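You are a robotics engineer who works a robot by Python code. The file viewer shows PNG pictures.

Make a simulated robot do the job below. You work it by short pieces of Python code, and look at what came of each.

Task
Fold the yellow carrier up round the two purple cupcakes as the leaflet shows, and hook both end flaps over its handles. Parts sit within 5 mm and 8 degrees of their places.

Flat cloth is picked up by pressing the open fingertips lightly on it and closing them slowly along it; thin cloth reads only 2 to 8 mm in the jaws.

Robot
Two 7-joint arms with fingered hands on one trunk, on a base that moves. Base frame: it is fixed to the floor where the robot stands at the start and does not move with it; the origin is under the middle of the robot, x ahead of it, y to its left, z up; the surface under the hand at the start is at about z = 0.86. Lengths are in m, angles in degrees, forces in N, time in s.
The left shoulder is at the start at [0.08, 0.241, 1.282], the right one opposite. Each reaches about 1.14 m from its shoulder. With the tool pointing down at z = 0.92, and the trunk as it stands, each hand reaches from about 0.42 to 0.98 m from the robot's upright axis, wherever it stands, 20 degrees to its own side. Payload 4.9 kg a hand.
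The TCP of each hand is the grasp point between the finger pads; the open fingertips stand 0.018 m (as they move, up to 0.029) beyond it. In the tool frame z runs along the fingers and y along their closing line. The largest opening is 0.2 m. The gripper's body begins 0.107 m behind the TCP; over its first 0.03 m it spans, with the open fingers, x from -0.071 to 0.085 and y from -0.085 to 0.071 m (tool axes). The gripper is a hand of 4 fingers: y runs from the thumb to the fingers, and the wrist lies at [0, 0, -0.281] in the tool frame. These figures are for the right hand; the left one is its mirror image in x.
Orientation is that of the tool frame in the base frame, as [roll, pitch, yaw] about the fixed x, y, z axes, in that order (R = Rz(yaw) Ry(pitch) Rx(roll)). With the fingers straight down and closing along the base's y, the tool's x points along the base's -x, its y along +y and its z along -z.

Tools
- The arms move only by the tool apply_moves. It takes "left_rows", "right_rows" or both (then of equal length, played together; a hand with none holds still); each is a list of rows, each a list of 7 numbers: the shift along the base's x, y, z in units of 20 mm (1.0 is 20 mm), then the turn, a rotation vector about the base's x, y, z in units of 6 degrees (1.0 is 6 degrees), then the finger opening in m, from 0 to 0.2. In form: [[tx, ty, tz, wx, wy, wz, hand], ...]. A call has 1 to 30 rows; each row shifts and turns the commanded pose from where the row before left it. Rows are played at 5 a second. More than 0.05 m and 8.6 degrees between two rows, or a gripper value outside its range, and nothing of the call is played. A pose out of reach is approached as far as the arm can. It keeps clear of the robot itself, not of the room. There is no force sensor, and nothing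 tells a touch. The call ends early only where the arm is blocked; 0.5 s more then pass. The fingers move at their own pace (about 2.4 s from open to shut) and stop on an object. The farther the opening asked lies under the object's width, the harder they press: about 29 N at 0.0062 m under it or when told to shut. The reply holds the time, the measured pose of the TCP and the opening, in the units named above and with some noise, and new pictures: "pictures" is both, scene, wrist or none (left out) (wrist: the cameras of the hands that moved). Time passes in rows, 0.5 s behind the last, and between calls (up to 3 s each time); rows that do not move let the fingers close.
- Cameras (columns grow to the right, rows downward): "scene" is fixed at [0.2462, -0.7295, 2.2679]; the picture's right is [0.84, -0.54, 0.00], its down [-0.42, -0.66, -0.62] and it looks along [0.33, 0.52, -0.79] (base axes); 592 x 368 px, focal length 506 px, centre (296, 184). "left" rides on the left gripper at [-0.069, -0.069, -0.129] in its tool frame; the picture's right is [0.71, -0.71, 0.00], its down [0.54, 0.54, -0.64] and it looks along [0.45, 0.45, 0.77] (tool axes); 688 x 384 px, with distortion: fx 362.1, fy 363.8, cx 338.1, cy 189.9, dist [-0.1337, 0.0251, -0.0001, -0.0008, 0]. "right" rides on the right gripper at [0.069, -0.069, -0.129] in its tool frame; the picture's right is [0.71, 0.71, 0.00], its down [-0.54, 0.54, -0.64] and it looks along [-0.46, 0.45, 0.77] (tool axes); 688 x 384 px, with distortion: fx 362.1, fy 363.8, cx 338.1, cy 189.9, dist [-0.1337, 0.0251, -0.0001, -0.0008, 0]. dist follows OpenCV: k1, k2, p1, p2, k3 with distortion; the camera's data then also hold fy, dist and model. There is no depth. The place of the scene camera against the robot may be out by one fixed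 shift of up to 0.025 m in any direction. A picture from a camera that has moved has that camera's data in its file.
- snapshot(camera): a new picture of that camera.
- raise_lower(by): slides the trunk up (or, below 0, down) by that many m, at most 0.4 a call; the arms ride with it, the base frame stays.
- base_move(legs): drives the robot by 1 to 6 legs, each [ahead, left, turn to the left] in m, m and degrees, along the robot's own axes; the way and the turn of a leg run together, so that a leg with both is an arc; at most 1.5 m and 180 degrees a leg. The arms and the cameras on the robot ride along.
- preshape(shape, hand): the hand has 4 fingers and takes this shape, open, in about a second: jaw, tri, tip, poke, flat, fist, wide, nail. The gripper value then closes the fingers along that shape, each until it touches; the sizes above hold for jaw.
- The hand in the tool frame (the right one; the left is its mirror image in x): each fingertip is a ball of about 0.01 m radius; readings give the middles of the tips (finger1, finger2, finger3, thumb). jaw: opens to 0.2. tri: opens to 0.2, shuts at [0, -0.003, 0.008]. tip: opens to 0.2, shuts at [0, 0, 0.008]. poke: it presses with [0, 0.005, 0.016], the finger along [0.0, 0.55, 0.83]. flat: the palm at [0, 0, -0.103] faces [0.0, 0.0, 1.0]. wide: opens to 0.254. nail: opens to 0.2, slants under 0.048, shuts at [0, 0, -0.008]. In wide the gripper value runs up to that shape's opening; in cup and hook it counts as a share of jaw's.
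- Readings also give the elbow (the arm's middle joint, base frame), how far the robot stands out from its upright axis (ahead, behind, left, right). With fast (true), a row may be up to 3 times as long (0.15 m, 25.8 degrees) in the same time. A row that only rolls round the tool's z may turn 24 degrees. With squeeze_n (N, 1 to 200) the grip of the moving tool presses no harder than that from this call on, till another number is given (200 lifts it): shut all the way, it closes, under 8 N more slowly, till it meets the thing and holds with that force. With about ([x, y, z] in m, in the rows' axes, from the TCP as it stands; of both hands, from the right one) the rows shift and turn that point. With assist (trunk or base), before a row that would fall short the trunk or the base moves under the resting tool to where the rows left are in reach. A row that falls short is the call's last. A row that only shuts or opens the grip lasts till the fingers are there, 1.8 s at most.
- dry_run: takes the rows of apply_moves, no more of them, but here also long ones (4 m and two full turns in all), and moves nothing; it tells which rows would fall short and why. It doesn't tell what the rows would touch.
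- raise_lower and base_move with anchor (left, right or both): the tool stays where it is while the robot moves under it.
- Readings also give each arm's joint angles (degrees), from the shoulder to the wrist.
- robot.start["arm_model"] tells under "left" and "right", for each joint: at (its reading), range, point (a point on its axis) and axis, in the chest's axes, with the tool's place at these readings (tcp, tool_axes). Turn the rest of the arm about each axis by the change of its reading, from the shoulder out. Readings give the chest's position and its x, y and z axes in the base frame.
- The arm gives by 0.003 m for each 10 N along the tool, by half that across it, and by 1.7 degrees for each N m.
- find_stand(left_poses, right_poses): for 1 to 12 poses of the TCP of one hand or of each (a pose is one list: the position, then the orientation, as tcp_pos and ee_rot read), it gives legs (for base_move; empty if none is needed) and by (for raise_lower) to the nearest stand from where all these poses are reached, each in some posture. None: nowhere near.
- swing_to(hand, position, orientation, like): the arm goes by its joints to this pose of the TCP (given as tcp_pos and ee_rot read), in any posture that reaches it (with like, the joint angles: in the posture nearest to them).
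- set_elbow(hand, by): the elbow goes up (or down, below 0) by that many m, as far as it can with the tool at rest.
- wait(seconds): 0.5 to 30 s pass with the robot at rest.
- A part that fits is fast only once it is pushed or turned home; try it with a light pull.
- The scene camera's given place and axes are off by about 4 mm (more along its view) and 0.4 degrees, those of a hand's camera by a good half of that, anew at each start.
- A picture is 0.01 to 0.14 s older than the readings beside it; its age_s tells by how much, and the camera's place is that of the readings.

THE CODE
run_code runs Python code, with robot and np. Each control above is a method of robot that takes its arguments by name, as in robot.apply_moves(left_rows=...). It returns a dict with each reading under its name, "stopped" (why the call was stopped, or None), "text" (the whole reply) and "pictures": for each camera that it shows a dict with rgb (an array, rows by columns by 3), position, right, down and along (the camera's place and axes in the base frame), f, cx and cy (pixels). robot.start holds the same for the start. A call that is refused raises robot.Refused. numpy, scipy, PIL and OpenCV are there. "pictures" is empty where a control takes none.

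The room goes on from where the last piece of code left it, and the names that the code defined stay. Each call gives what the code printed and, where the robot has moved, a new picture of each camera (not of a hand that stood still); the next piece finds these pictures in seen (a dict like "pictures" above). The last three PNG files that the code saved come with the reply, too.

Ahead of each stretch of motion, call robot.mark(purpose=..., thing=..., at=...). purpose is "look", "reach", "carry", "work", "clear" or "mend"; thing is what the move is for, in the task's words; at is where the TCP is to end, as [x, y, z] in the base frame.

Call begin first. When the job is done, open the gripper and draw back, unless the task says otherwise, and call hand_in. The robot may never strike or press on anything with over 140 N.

Request:
begin()

```text
The code runs in /workdir/runs/start0.
t: 0.0
left_tcp_pos: [0.5981, 0.2711, 1.1448]
left_ee_rot: [-180.0, -0.2, 179.9]
left_grip_width: 0.1998
left_shape: jaw
left_fingertips: [[-0.109, 0.0, 0.0077], [-0.0001, 0.11, 0.0077], [0.1101, 0.0001, 0.0078], [0.0003, -0.1095, 0.0076]]
left_joint angles: [53.2, 83.5, -65.0, 114.8, 94.4, -115.3, 151.1]
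left_elbow: [0.376, 0.5749, 1.2487]
right_tcp_pos: [0.6829, -0.2193, 1.1864]
right_ee_rot: [180.0, -0.1, 180.0]
right_grip_width: 0.1997
right_shape: jaw
right_fingertips: [[0.1095, -0.0007, 0.0081], [-0.0007, 0.1089, 0.0088], [-0.1089, 0.0002, 0.0077], [-0.0004, -0.1108, 0.0078]]
right_joint angles: [41.6, 88.9, -64.5, 98.4, 92.6, -115.3, -32.9]
right_elbow: [0.4409, -0.5115, 1.2919]
trunk travel left (down, up): [-0.3, 0.54]
robot x, y, heading: [0.0007, 0.0015, -0.0]
stands out: [0.803, 0.3, 0.665, 0.6]
chest position: [0.0064, 0.0003, 1.2812]
chest axes: [[1.0, 0.0, -0.0049], [0.0, 1.0, -0.0003], [0.0049, 0.0003, 1.0]]
at 0 s; pictures: scene, right, left
```

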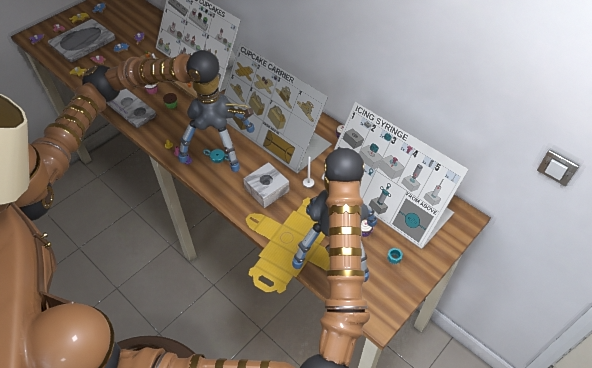

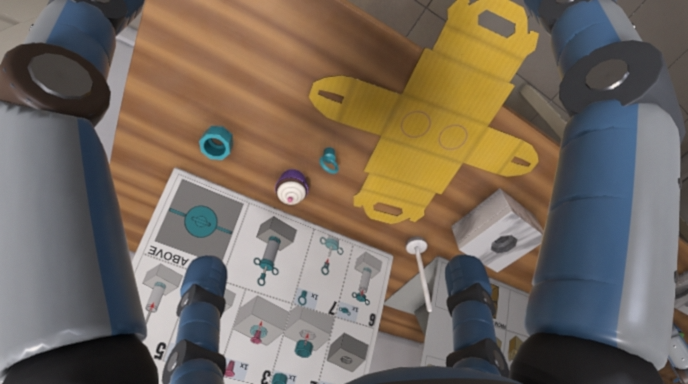

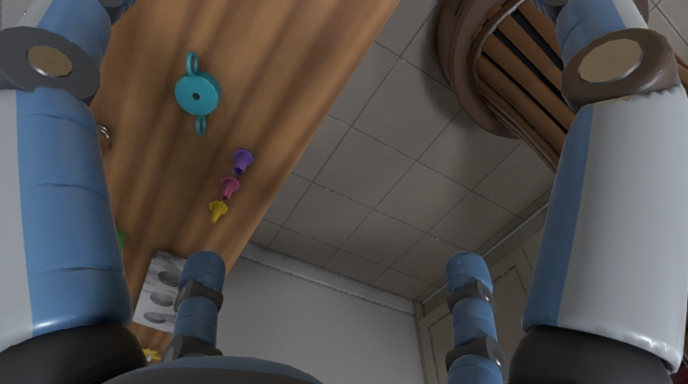

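```python
import numpy as np, cv2
from PIL import Image
S=robot.start
print(S.keys())
for k,v in S['pictures'].items():
    print(k,{a:b for a,b in v.items() if a!='rgb'})
def save(p,name,box=None,sc=3):
    a=p['rgb'] if isinstance(p,dict) else p
    a=np.asarray(a).astype(np.uint8)
    if box: a=a[box[1]:box[3],box[0]:box[2]]
    a=cv2.resize(a,None,fx=sc,fy=sc,interpolation=cv2.INTER_CUBIC)
    Image.fromarray(a).save(name)
save(S['pictures']['scene'],'a.png',(210,30,350,180),7)
save(S['pictures']['scene'],'b.png',None,3)
save(S['pictures']['right'],'c.png',(270,0,560,260),4)
print(S['arm_model'])
```

```text
dict_keys(['stopped', 'text', 't', 'left_tcp_pos', 'left_ee_rot', 'left_grip_width', 'left_shape', 'left_fingertips', 'left_joint angles', 'left_elbow', 'right_tcp_pos', 'right_ee_rot', 'right_grip_width', 'right_shape', 'right_fingertips', 'right_joint angles', 'right_elbow', 'trunk travel left (down, up)', 'robot x, y, heading', 'stands out', 'chest position', 'chest axes', 'pictures', 'arm_model'])
scene {'position': array([ 0.2462, -0.7295,  2.2679]), 'right': array([ 0.8429, -0.5381,  0.    ]), 'down': array([-0.4234, -0.6632, -0.6172]), 'along': array([ 0.3321,  0.5202, -0.7868]), 'f': 505.5, 'cx': 296.0, 'cy': 184.0, 'age_s': 0.068}
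right {'position': array([ 0.6122, -0.2886,  1.3165]), 'right': array([-0.707 ,  0.7072,  0.    ]), 'down': array([0.5427, 0.5424, 0.6413]), 'along': array([ 0.4536,  0.4534, -0.7673]), 'f': 362.1, 'cx': 338.1, 'cy': 189.9, 'fy': 363.8, 'dist': array([-1.337e-01,  2.510e-02, -1.000e-04, -8.000e-04,  0.000e+00]), 'model': 'radial', 'age_s': 0.022}
left {'position': array([0.6691, 0.2012, 1.2734]), 'right': array([-7.065e-01, -7.077e-01, -4.000e-04]), 'down': array([-0.5416,  0.5403,  0.644 ]), 'along': array([-0.4556,  0.4552, -0.765 ]), 'f': 362.1, 'cx': 338.1, 'cy': 189.9, 'fy': 363.8, 'dist': array([-1.337e-01,  2.510e-02, -1.000e-04, -8.000e-04,  0.000e+00]), 'model': 'radial', 'age_s': 0.027}
{'left': {'at': [53.21, 83.48, -65.04, 114.79, 94.39, -115.26, 151.07], 'range': [[-107.0, 107.0], [-66.0, 124.0], [-147.0, 147.0], [2.0, 147.0], [-164.0, 164.0], [-115.0, 115.0], [-172.0, 172.0]], 'point': [[0.0732, 0.2405, 0.1109], [0.0737, 0.2406, 0.0006], [0.1536, 0.3473, -0.0142], [0.3712, 0.5755, -0.0313], [0.4639, 0.4921, 0.0287], [0.5856, 0.2698, 0.1495], [0.5862, 0.2699, 0.0795]], 'axis': [[-0.0049, -0.0003, 1.0], [0.8008, -0.5989, 0.0038], [-0.5955, -0.7957, 0.1105], [0.2807, -0.335, -0.8994], [-0.4336, 0.7918, -0.4302], [-0.8752, -0.4836, -0.008], [-0.0088, -0.0005, 1.0]], 'slides': [False, False, False, False, False, False, False], 'tcp': [0.5881, 0.27, -0.1312], 'tool_axes': [[-1.0, 0.0001, -0.0088], [0.0001, 1.0, 0.0005], [0.0088, 0.0005, -1.0]]}, 'right': {'at': [41.57, 88.91, -64.47, 98.41, 92.59, -115.3, -32.87], 'range': [[-107.0, 107.0], [-66.0, 124.0], [-147.0, 147.0], [2.0, 147.0], [-164.0, 164.0], [-115.0, 115.0], [-172.0, 172.0]], 'point': [[0.0732, -0.2413, 0.1108], [0.0737, -0.2413, 0.0004], [0.1741, -0.3303, -0.0016], [0.4332, -0.5102, 0.0115], [0.5318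, -0.433, 0.0705], [0.6685, -0.2199, 0.1916], [0.6691, -0.2199, 0.1216]], 'axis': [[0.0049, 0.0003, -1.0], [-0.6635, -0.7482, -0.0035], [0.7482, -0.6633, -0.0156], [-0.2775, -0.3341, 0.9008], [0.4869, 0.7594, 0.4316], [0.8399, -0.5427, 0.0073], [0.0087, 0.0, -1.0]], 'slides': [False, False, False, False, False, False, False], 'tcp': [0.6709, -0.2199, -0.0891], 'tool_axes': [[-1.0, -0.0001, -0.0087], [-0.0001, 1.0, 0.0], [0.0087, 0.0, -1.0]]}}
at 0 s; pictures: a.png, b.png, c.png
```

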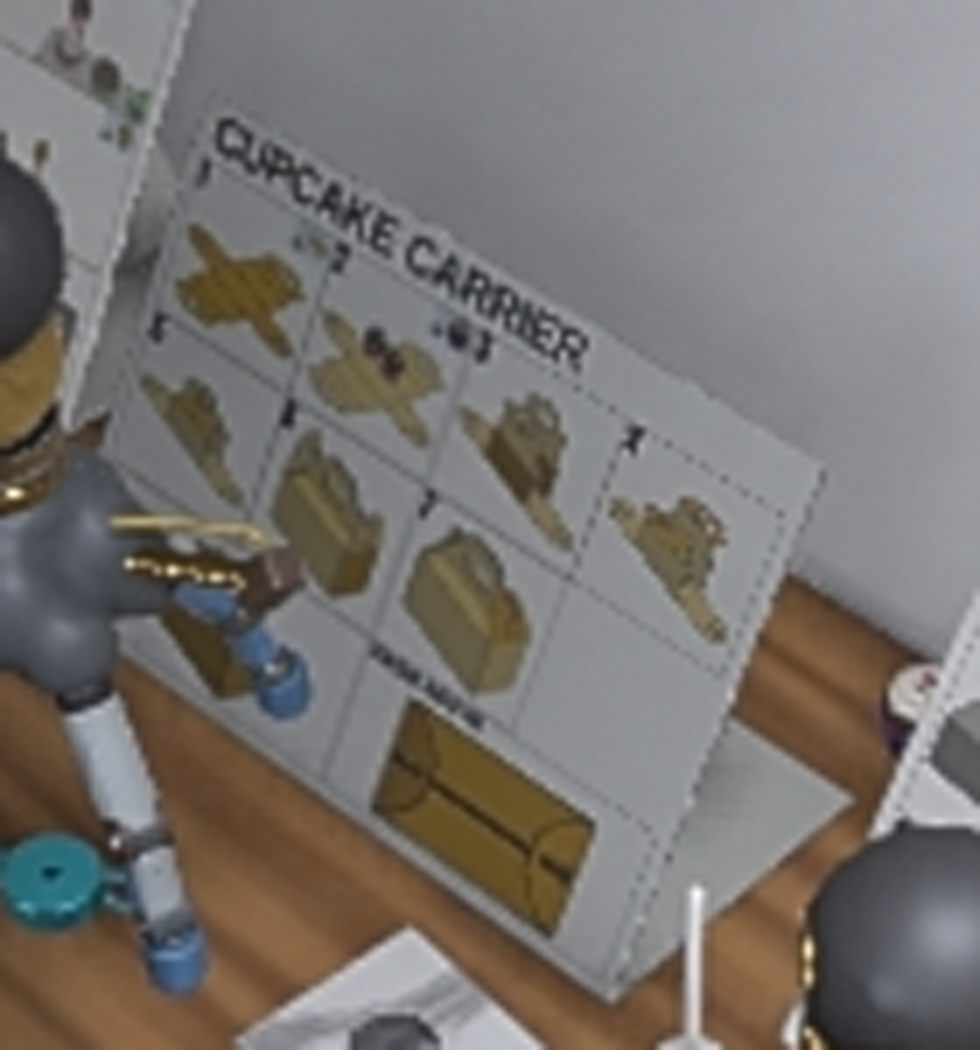

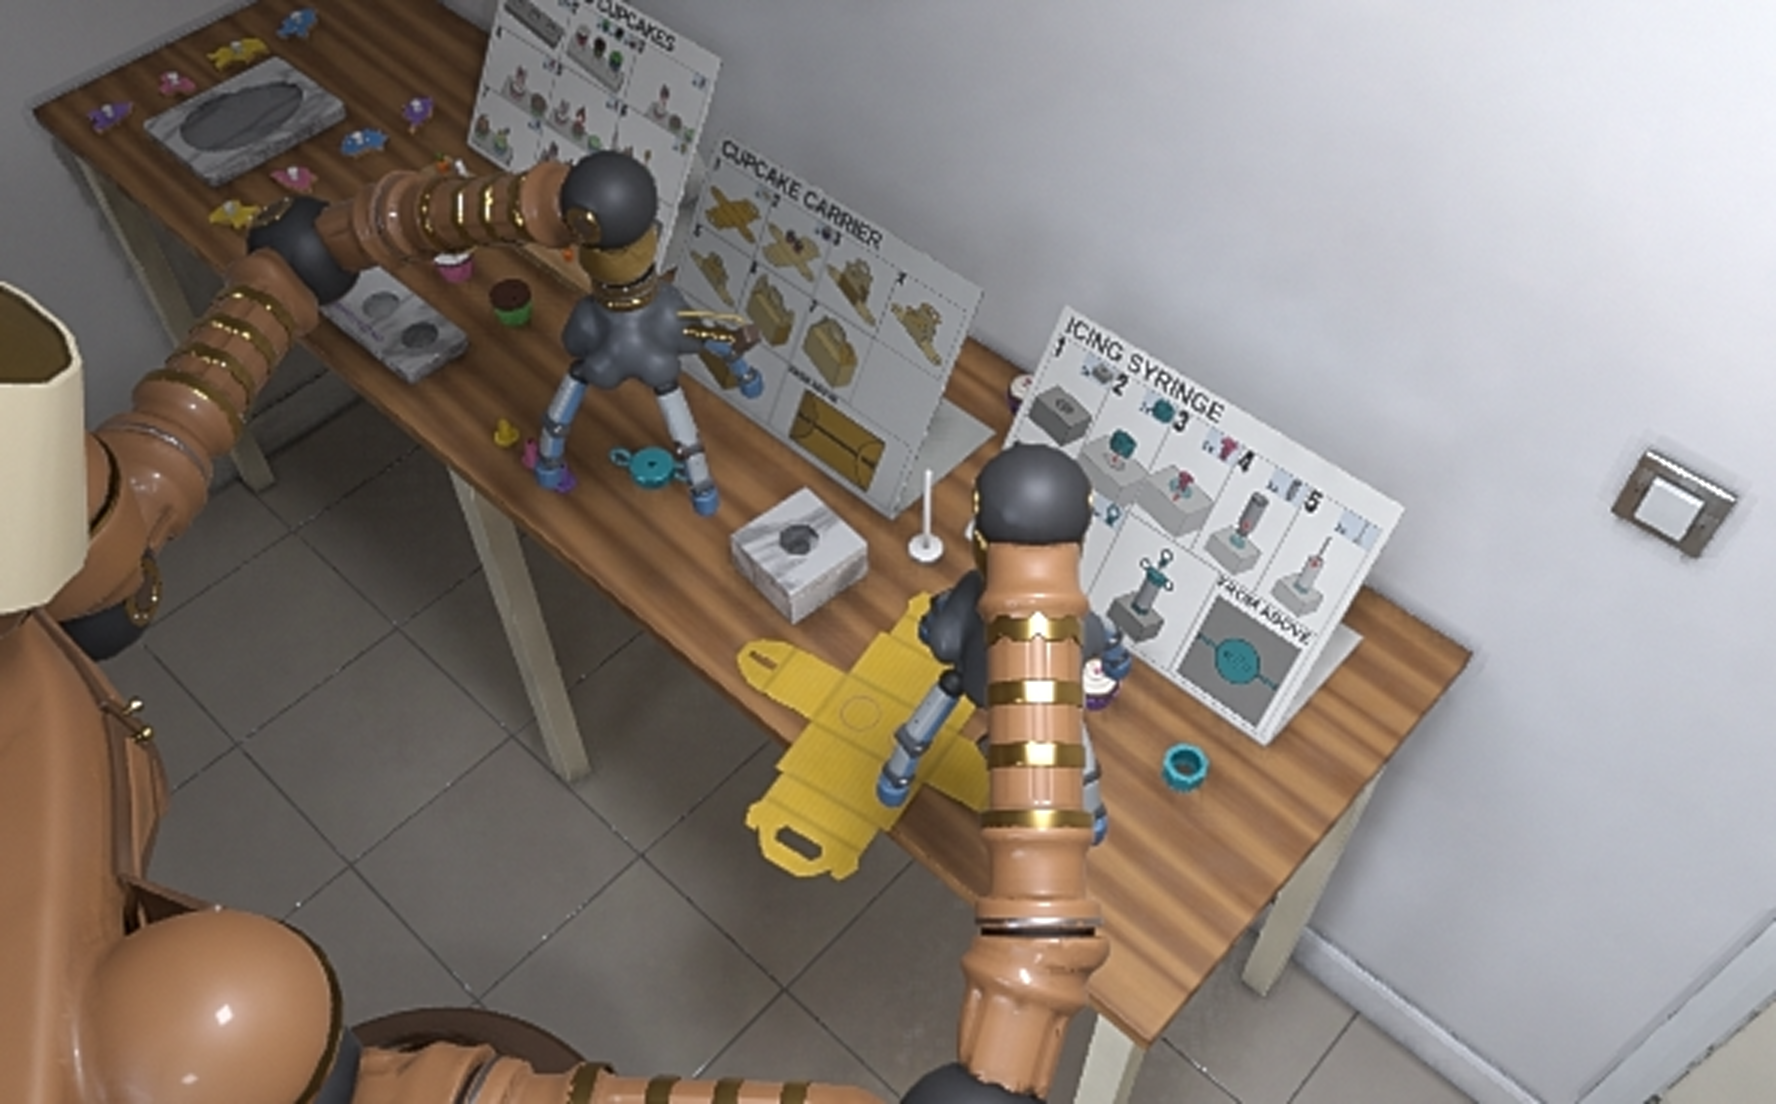

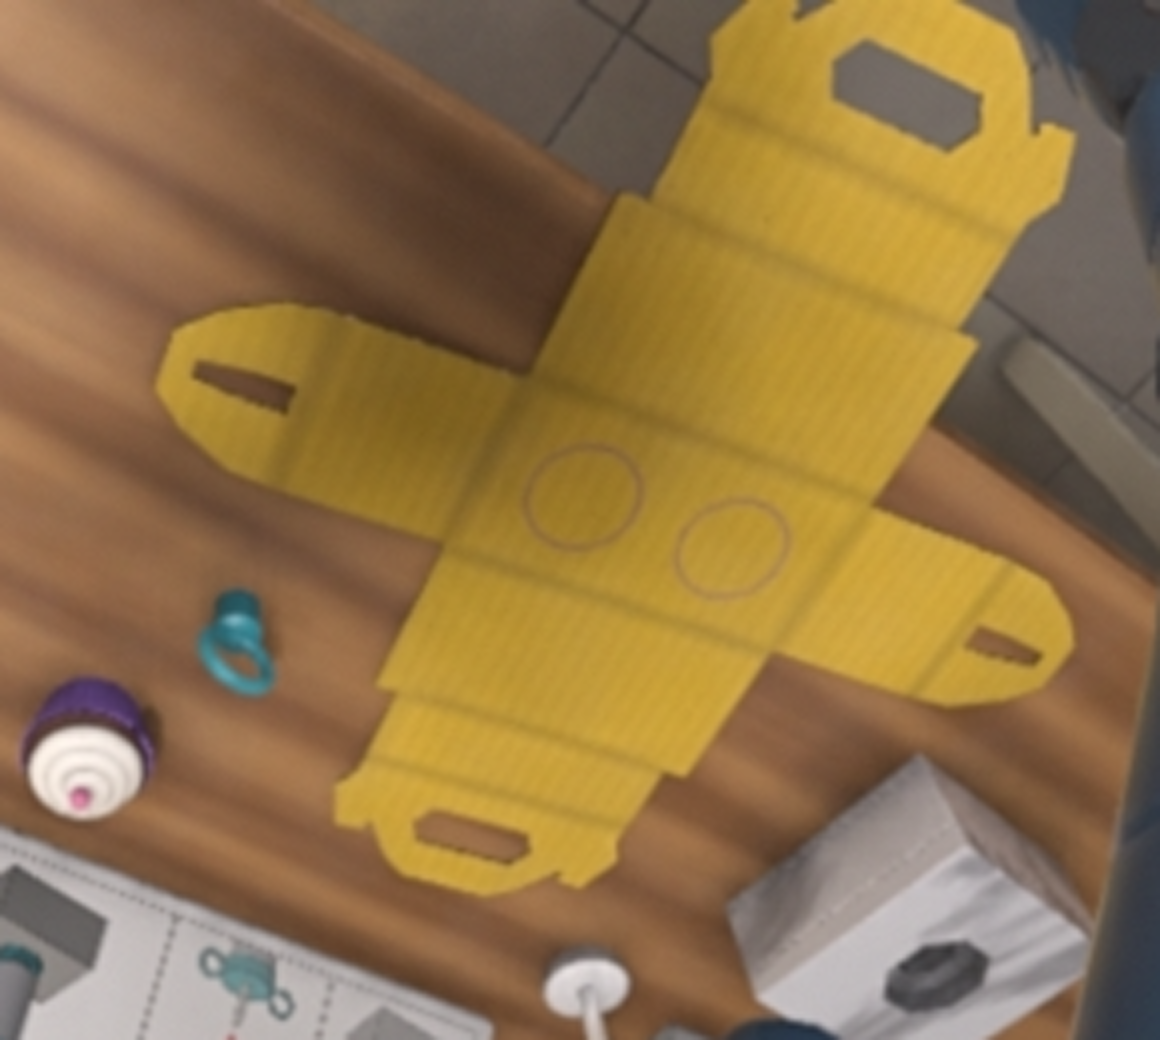

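```python
def proj(p,P):
    P=np.asarray(P,float); sh=P.shape[:-1]; P=P.reshape(-1,3)
    d=P-np.asarray(p['position'])
    z=d@np.asarray(p['along']); x=d@np.asarray(p['right'])/z; y=d@np.asarray(p['down'])/z
    if 'dist' in p:
        k1,k2,p1,p2,k3=p['dist']; r2=x*x+y*y
        f=1+k1*r2+k2*r2*r2+k3*r2**3
        xd=x*f+2*p1*x*y+p2*(r2+2*x*x); yd=y*f+p1*(r2+2*y*y)+2*p2*x*y
        bad=(r2>2.5)
        x,y=xd,yd
    else: bad=np.zeros(len(z),bool)
    u=p['cx']+p['f']*x; v=p['cy']+p.get('fy',p['f'])*y
    u[(z<=0)|bad]=-1e4
    return np.stack([u,v],-1).reshape(sh+(2,))
def ray(p,u,v):
    if 'dist' in p:
        K=np.array([[p['f'],0,p['cx']],[0,p['fy'],p['cy']],[0,0,1]])
        x,y=cv2.undistortPointsIter(np.array([[[u,v]]],float),K,np.array(p['dist']),None,None,(3,50,1e-9))[0,0]
    else:
        x=(u-p['cx'])/p['f']; y=(v-p['cy'])/p['f']
    d=np.asarray(p['along'])+x*np.asarray(p['right'])+y*np.asarray(p['down'])
    return np.asarray(p['position'],float),d/np.linalg.norm(d)
def onz(p,u,v,z):
    o,d=ray(p,u,v); return o+d*(z-o[2])/d[2]
def tri(*obs):
    A=np.zeros((3,3));b=np.zeros(3);rs=[]
    for p,u,v in obs:
        o,d=ray(p,u,v); M=np.eye(3)-np.outer(d,d); A+=M;b+=M@o; rs.append((o,M))
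    X=np.linalg.solve(A,b)
    return X,[round(float(np.linalg.norm(M@(X-o))),4) for o,M in rs]
def ortho(p,z,x0,x1,y0,y1,res=0.0005,grid=0.05):
    # image up = +x, left = +y
    xs=np.arange(x1,x0,-res); ys=np.arange(y1,y0,-res)
    Y,X=np.meshgrid(ys,xs)
    uv=proj(p,np.stack([X,Y,np.full_like(X,z)],-1)).astype(np.float32)
    im=cv2.remap(np.asarray(p['rgb']).astype(np.uint8),uv[...,0],uv[...,1],cv2.INTER_CUBIC)
    if grid:
        ov=im.copy()
        for x in np.arange(np.ceil(x0/grid)*grid,x1,grid):
            r=int(round((x1-x)/res)); cv2.line(ov,(0,r),(im.shape[1],r),(0,255,255),1); cv2.putText(im,'%.2f'%x,(2,r-3),0,0.5,(255,255,255),1);cv2.putText(ov,'%.2f'%x,(2,r-3),0,0.5,(255,255,255),1)
        for y in np.arange(np.ceil(y0/grid)*grid,y1,grid):
            c=int(round((y1-y)/res)); cv2.line(ov,(c,0),(c,im.shape[0]),(0,255,255),1); cv2.putText(im,'%.2f'%y,(c+2,14),0,0.5,(255,255,255),1);cv2.putText(ov,'%.2f'%y,(c+2,14),0,0.5,(255,255,255),1)
        im=cv2.addWeighted(im,0.65,ov,0.35,0)
    return im
P0=S['pictures']
Image.fromarray(ortho(P0['right'],0.86,0.4,1.0,-0.45,0.25,0.0005)).save('a.png')
Image.fromarray(ortho(P0['scene'],0.86,0.35,1.3,-0.6,0.7,0.001,0.1)).save('b.png')
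# circles
print(tri((P0['scene'],860/3-0.33,712/3-0.33),(P0['right'],270+733/4-0.375,549/4-0.375)))
print(tri((P0['scene'],1185/3-0.33,764/3-0.33),(P0['right'],215.5,143)))
print(tri((P0['scene'],926/3-0.33,547/3-0.33),(P0['right'],270+587/4-0.375,987/4-0.375)))
print(tri((P0['scene'],760/3-0.33,661/3-0.33),(P0['right'],270+1003/4-0.375,648/4-0.375)))
```

```text
(array([0.68870418, 0.02278677, 0.87362578]), [0.0028, 0.0028])
(array([ 0.94782961, -0.21261697,  0.8639402 ]), [0.0031, 0.0031])
(array([0.87916032, 0.18629211, 0.85933503]), [0.0033, 0.0033])
(array([0.6360335 , 0.15047885, 0.85659302]), [0.0016, 0.0016])
at 0 s; pictures: a.png, b.png
```

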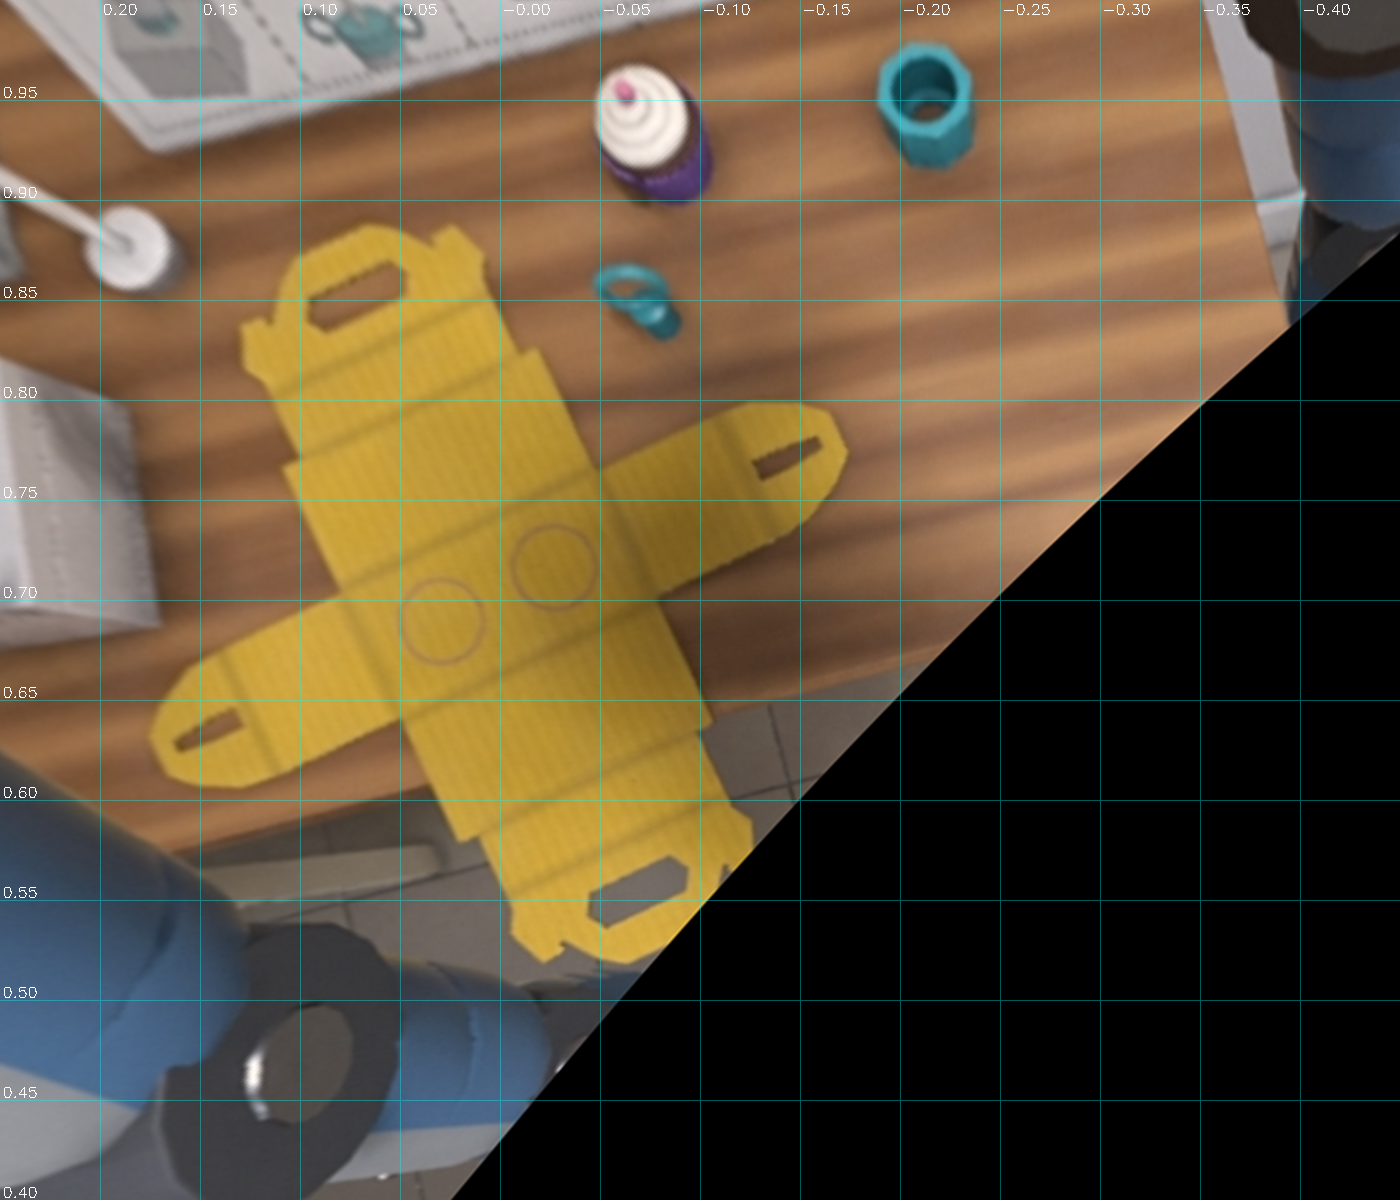

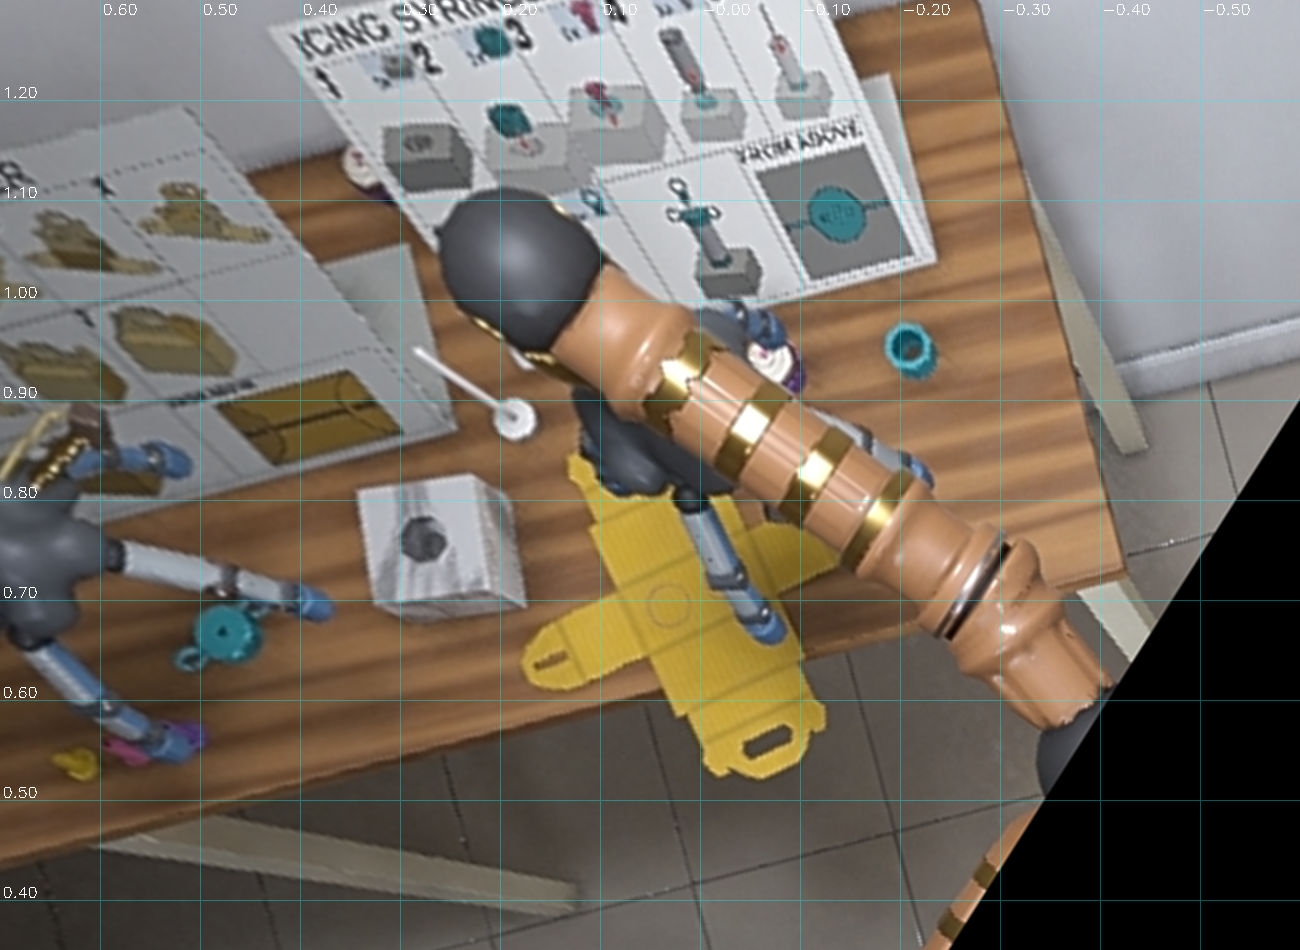

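```python
def avg(cam,n=6):
    ps=[robot.snapshot(camera=cam)['pictures'][cam] for i in range(n)]
    p=dict(ps[-1]); p['rgb']=np.mean([np.asarray(q['rgb'],float) for q in ps],0).round().astype(np.uint8)
    for k in ('position','right','down','along'):
        p[k]=np.mean([q[k] for q in ps],0)
    return p
sc0=avg('scene',8); r0=avg('right',6); l0=avg('left',3)
save(sc0,'a.png',(300,90,400,190),10)
save(r0,'b.png',(344,192,688,384),4)
# rectify leaflet
src=np.float32([[241,46],[328,97.5],[297,172.5],[212,110]])
dst=np.float32([[50,50],[1250,50],[1250,1050],[50,1050]])
H=cv2.getPerspectiveTransform(src,dst)
im=cv2.warpPerspective(sc0['rgb'],H,(1300,1100),flags=cv2.INTER_LANCZOS4)
im=np.clip((im.astype(float)-40)*1.9,0,255).astype(np.uint8)
Image.fromarray(im).save('c.png')
```

```text
at 0 s; pictures: a.png, b.png, c.png
```

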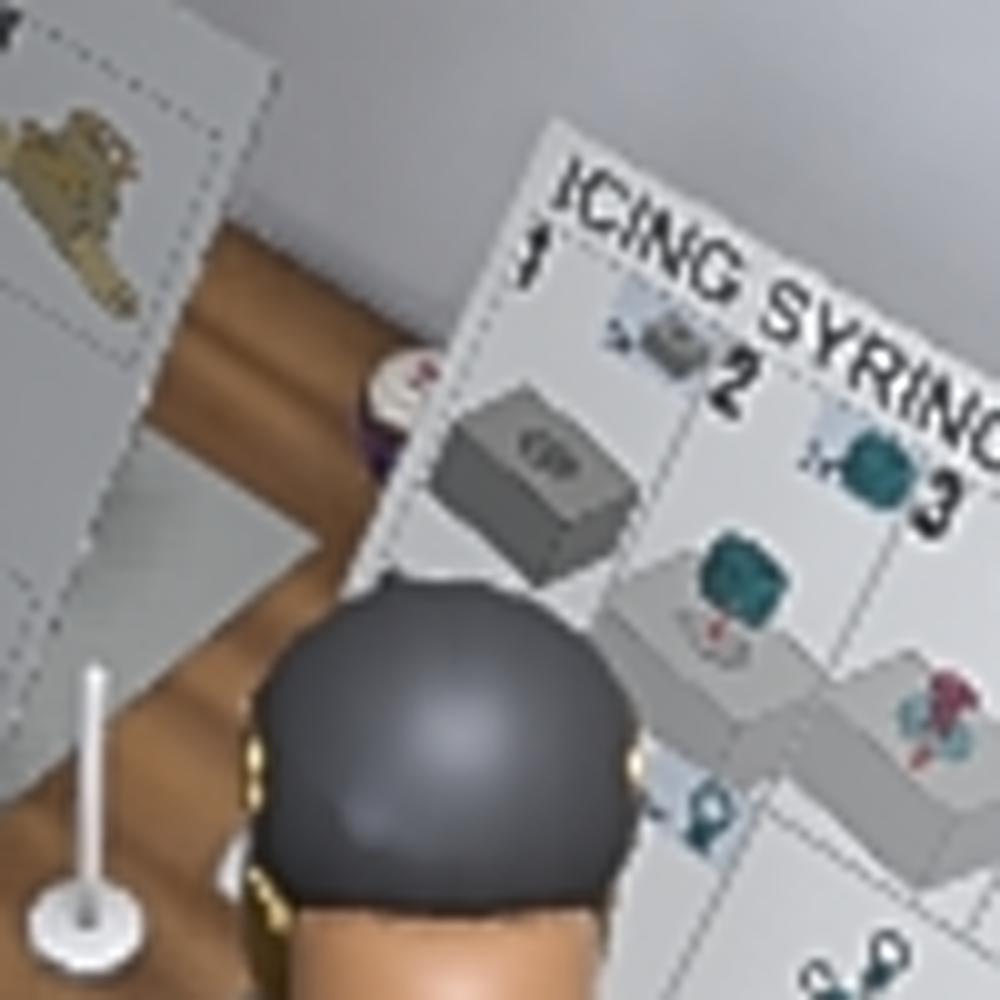

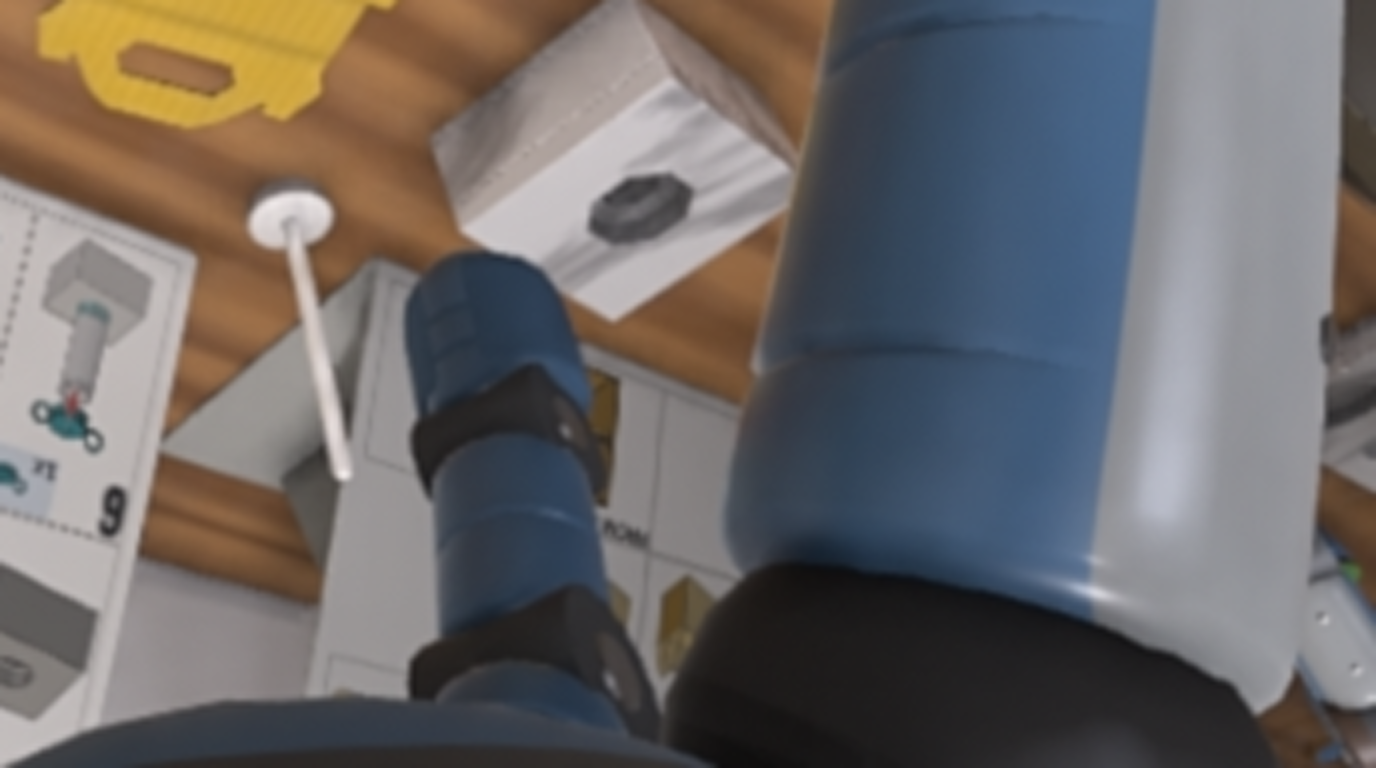

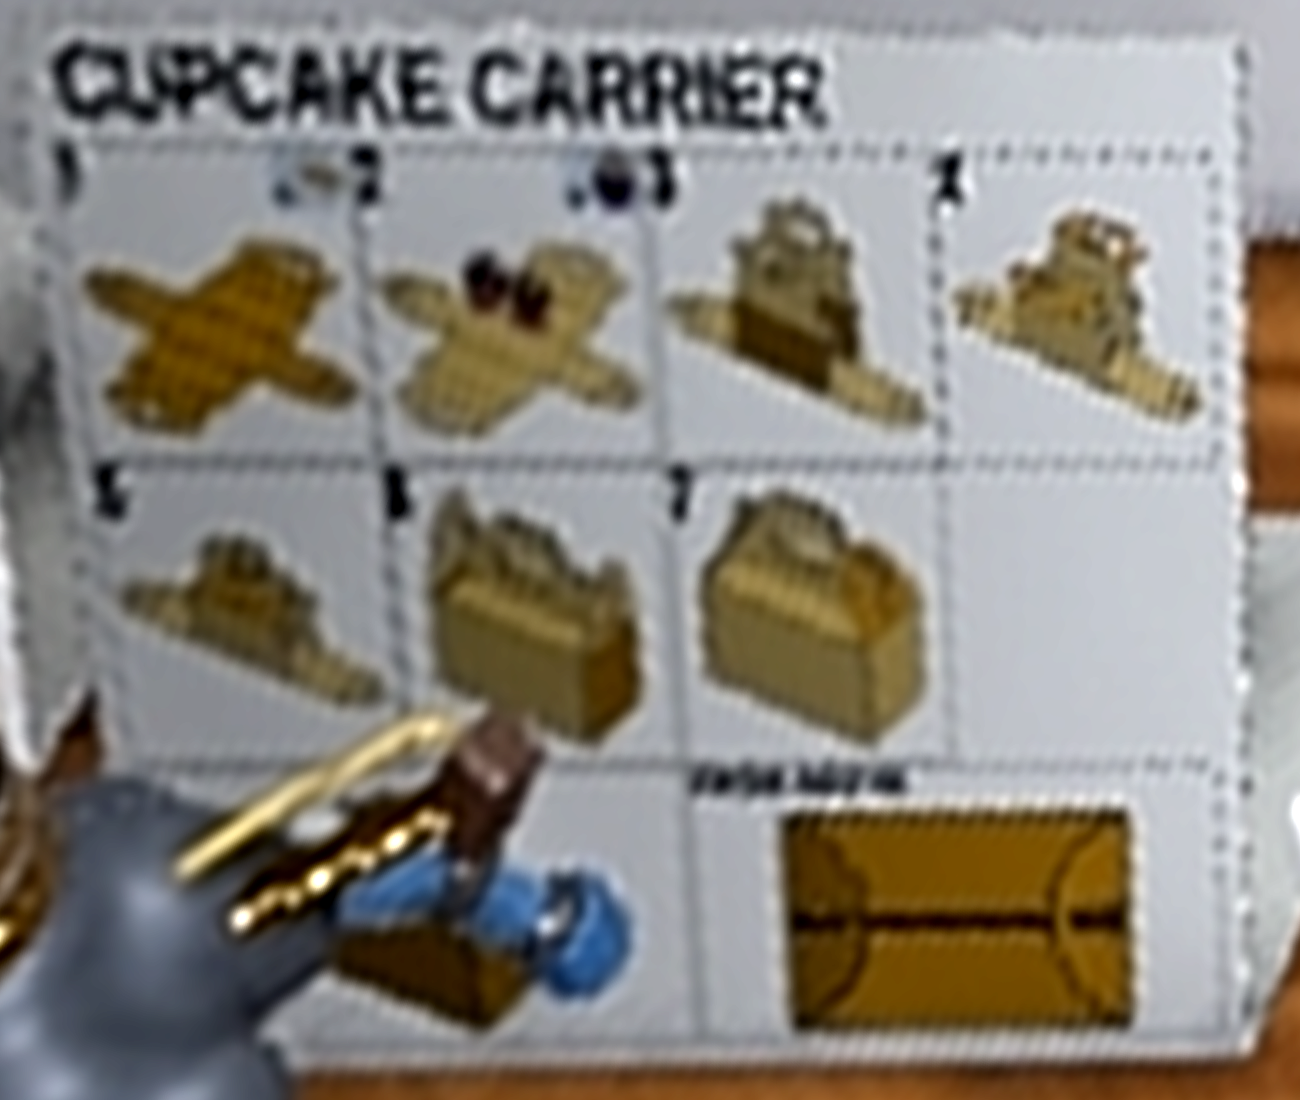

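```python
save(r0,'a.png',(100,150,420,384),4)
save(sc0,'b.png',(320,90,500,260),7)
save(sc0,'c.png',(400,150,592,368),5)
```

```text
at 0 s; pictures: a.png, b.png, c.png
```

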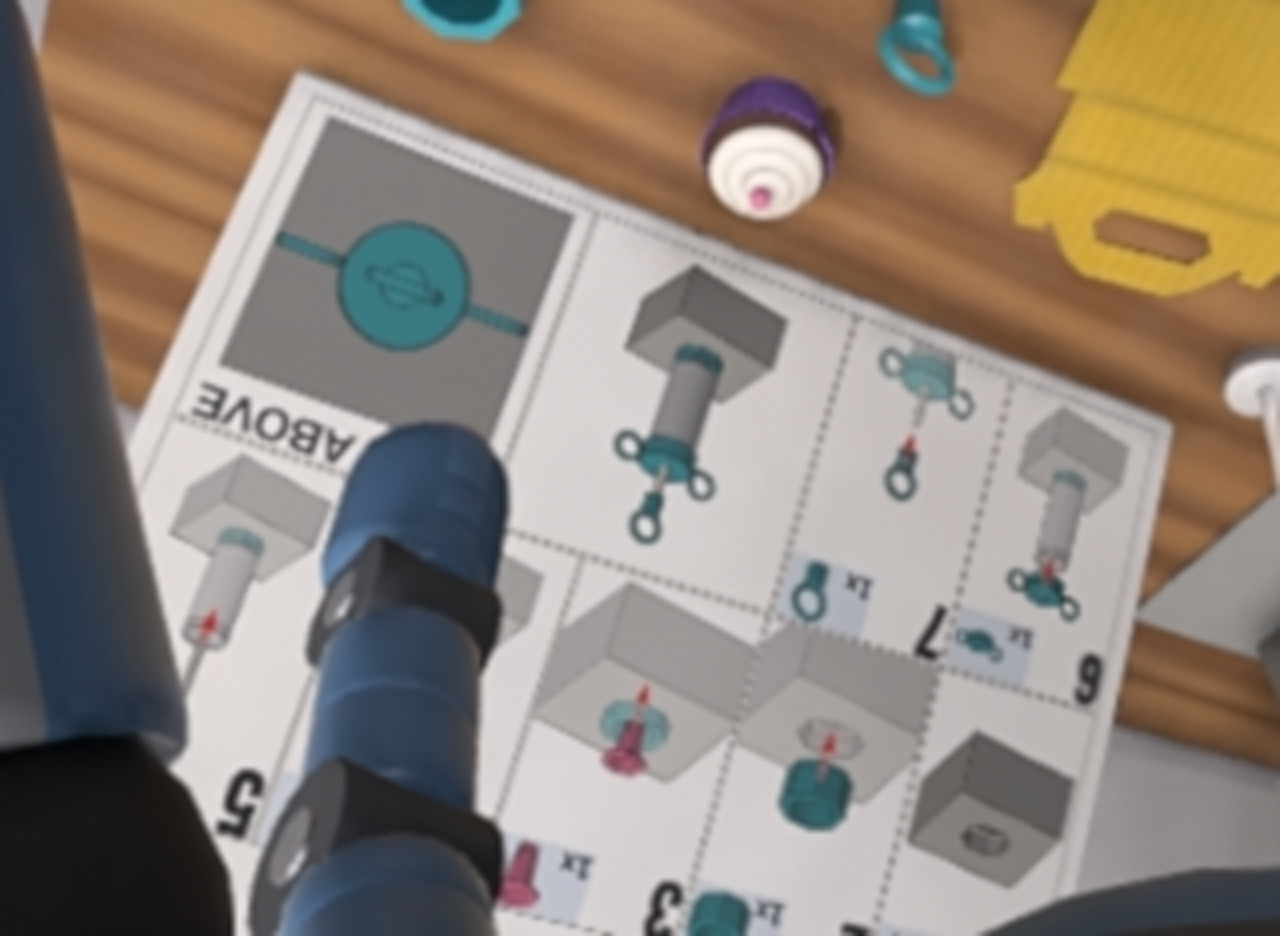

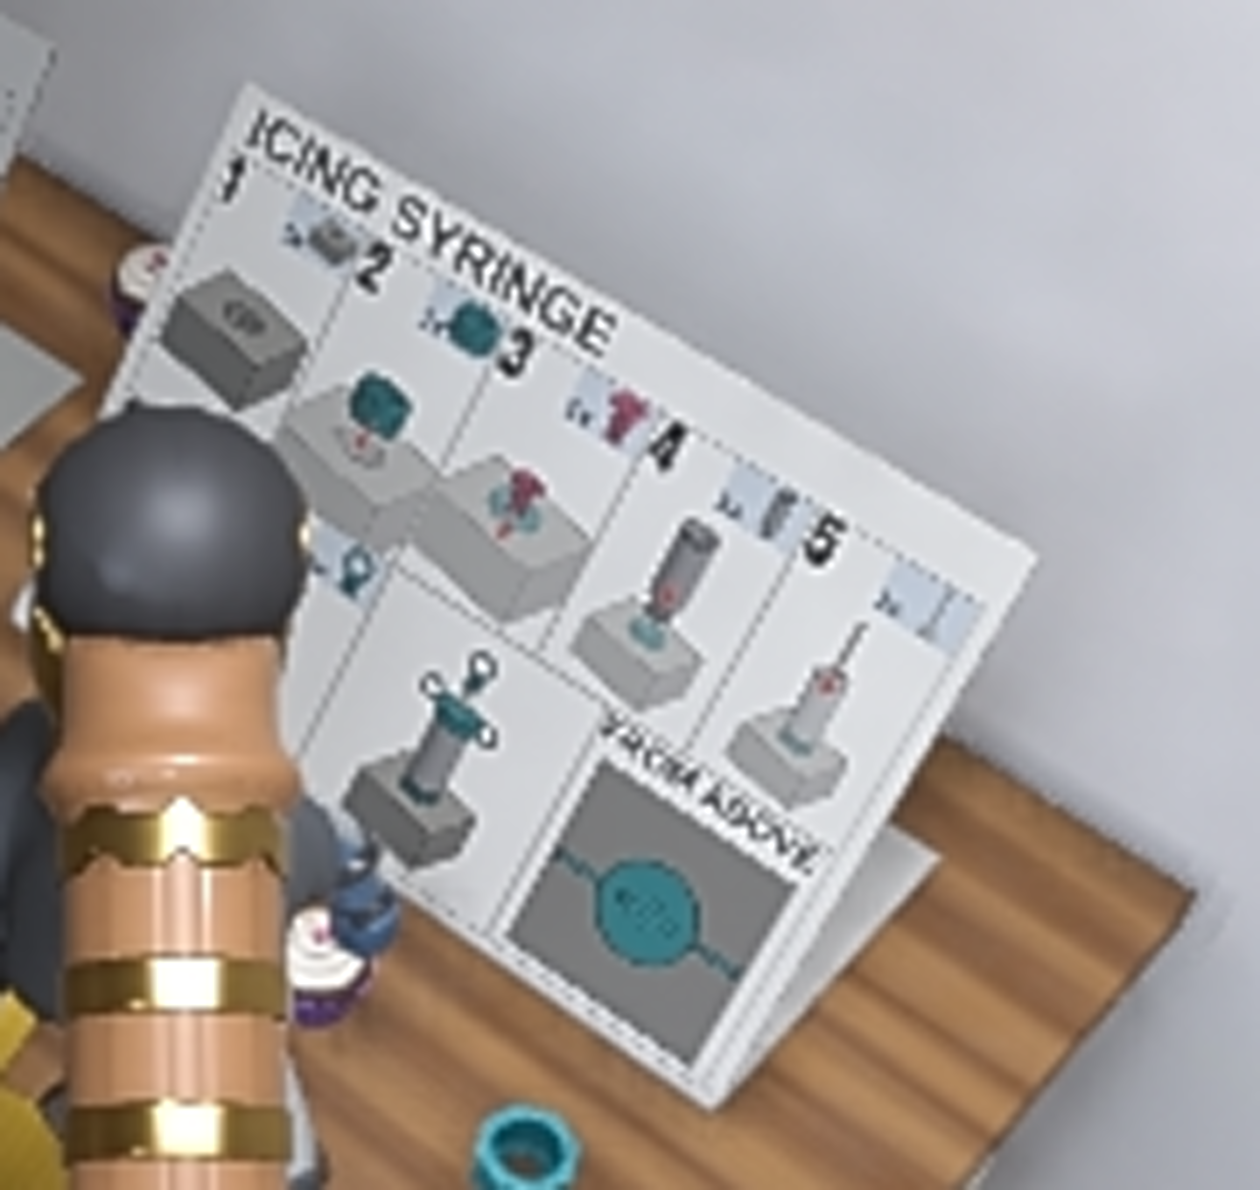

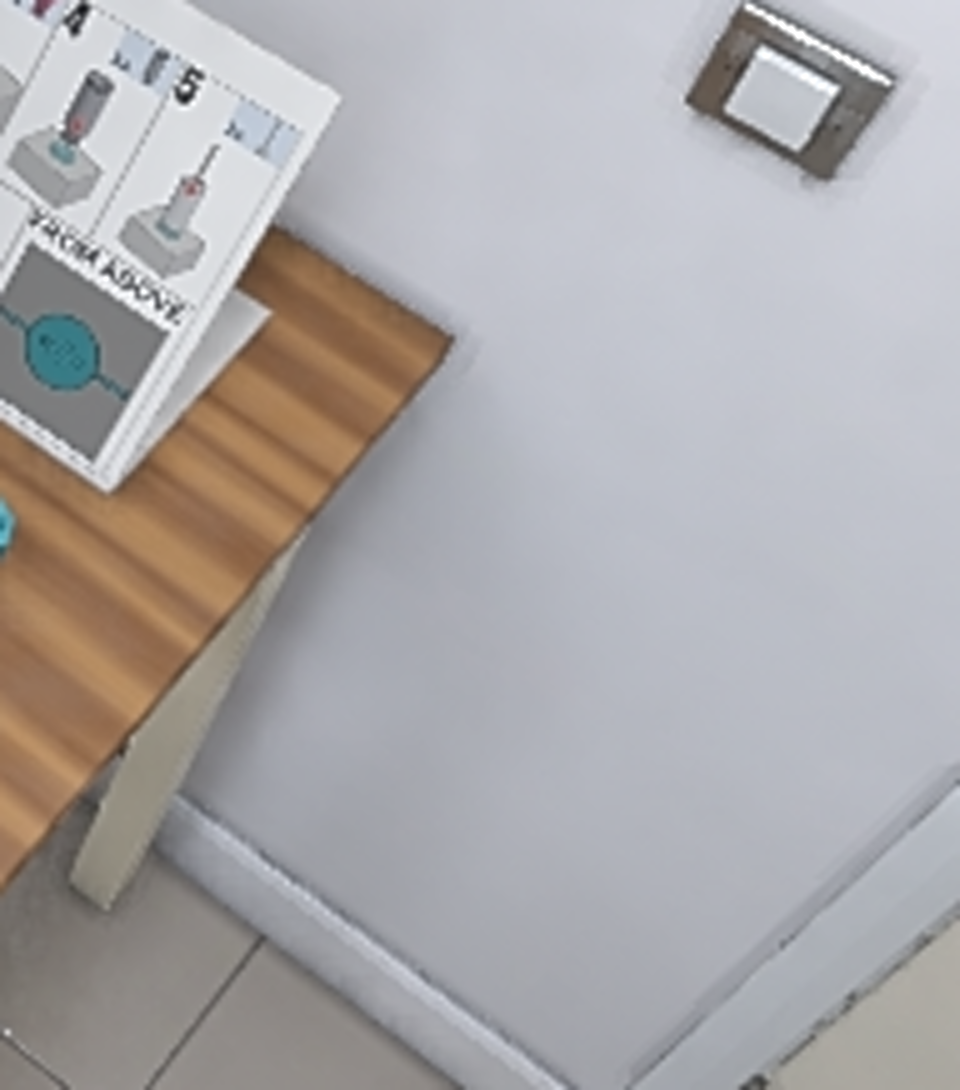

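```python
def px(x,y,box,sc): return (box[0]+(x+0.5)/sc-0.5, box[1]+(y+0.5)/sc-0.5)
A=lambda x,y:(r0,)+px(x,y,(100,150),4)
B=lambda x,y:(sc0,)+px(x,y,(320,90),7)
pairs={'circ':(A(403,286),B(646,912)),'5':(A(241,803),B(820,539)),'corner':(A(298,72),B(712,1110)),'ring':(A(646,526),B(481,667)),'teal2':(A(816,795),B(380,406)),'blk':(A(985,838),B(244,317)),'3':(A(662,908),B(515,352)),'cherry':(A(761,197),B(321,934)),'pink':(A(519,875),B(627,416))}
T={}
for k,v in pairs.items():
    X,e=tri(*v);T[k]=X;print(k,X.round(4),e)
pts=np.array([T[k] for k in T if k!='cherry']); c=pts.mean(0); nn=np.linalg.svd(pts-c)[2][-1]; print(nn,(pts-c)@nn)
def onplane(p,u,v,c,nn):
    o,d=ray(p,u,v); return o+d*((c-o)@nn)/(d@nn)
TL=onplane(*B(247,82),c,nn);TR=onplane(*B(1040,556),c,nn);print('TL',TL,'TR',TR,'BL',onplane(*A(1172,425),c,nn))
C=lambda x,y:(sc0,)+px(x,y,(400,150),5)
for nm,q,z in [('tabcorner',C(455,338),0.86),('back',B(20,160),0.86),('floorwall',C(155,855),0),('floorwall2',C(455,1088),0),('foot',C(272,313),0.86),('foot2',B(84,380),0.86),('cherry2',B(157,264),T['cherry'][2])]:
    print(nm,onz(*q,z).round(4))
```

```text
circ [ 1.0551 -0.1586  0.9108] [0.0007, 0.0007]
5 [ 1.1435 -0.1222  1.0863] [0.0003, 0.0003]
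corner [ 1.0412 -0.2362  0.8548] [0.0012, 0.0012]
ring [ 1.0523 -0.0297  0.9591] [0.0007, 0.0007]
teal2 [1.0642 0.0791 1.0334] [0.002, 0.002]
blk [1.045  0.1604 1.0322] [0.0022, 0.0022]
3 [1.1049 0.0391 1.0825] [0.0008, 0.0008]
cherry [ 0.9338 -0.0752  0.886 ] [0.0001, 0.0001]
pink [ 1.1226 -0.0176  1.0821] [0.0016, 0.0016]
[-0.84790131 -0.20925109  0.48711124] [-0.00035292  0.00257983  0.00042062 -0.00134478  0.00195465  0.00066272
 -0.00029467 -0.00362545]
TL [1.08213457 0.21779295 1.12022136] TR [ 1.18681386 -0.1984673   1.12361853] BL [0.93328907 0.18704306 0.84792065]
tabcorner [ 1.3162 -0.2709  0.86  ]
back [1.1241 0.45   0.86  ]
floorwall [ 1.2977 -0.2593 -0.    ]
floorwall2 [ 1.3754 -0.5663  0.    ]
foot [ 1.2267 -0.1894  0.86  ]
foot2 [1.0573 0.2914 0.86  ]
cherry2 [1.125  0.3213 0.886 ]
at 0 s; pictures: none, as the robot has not moved
```

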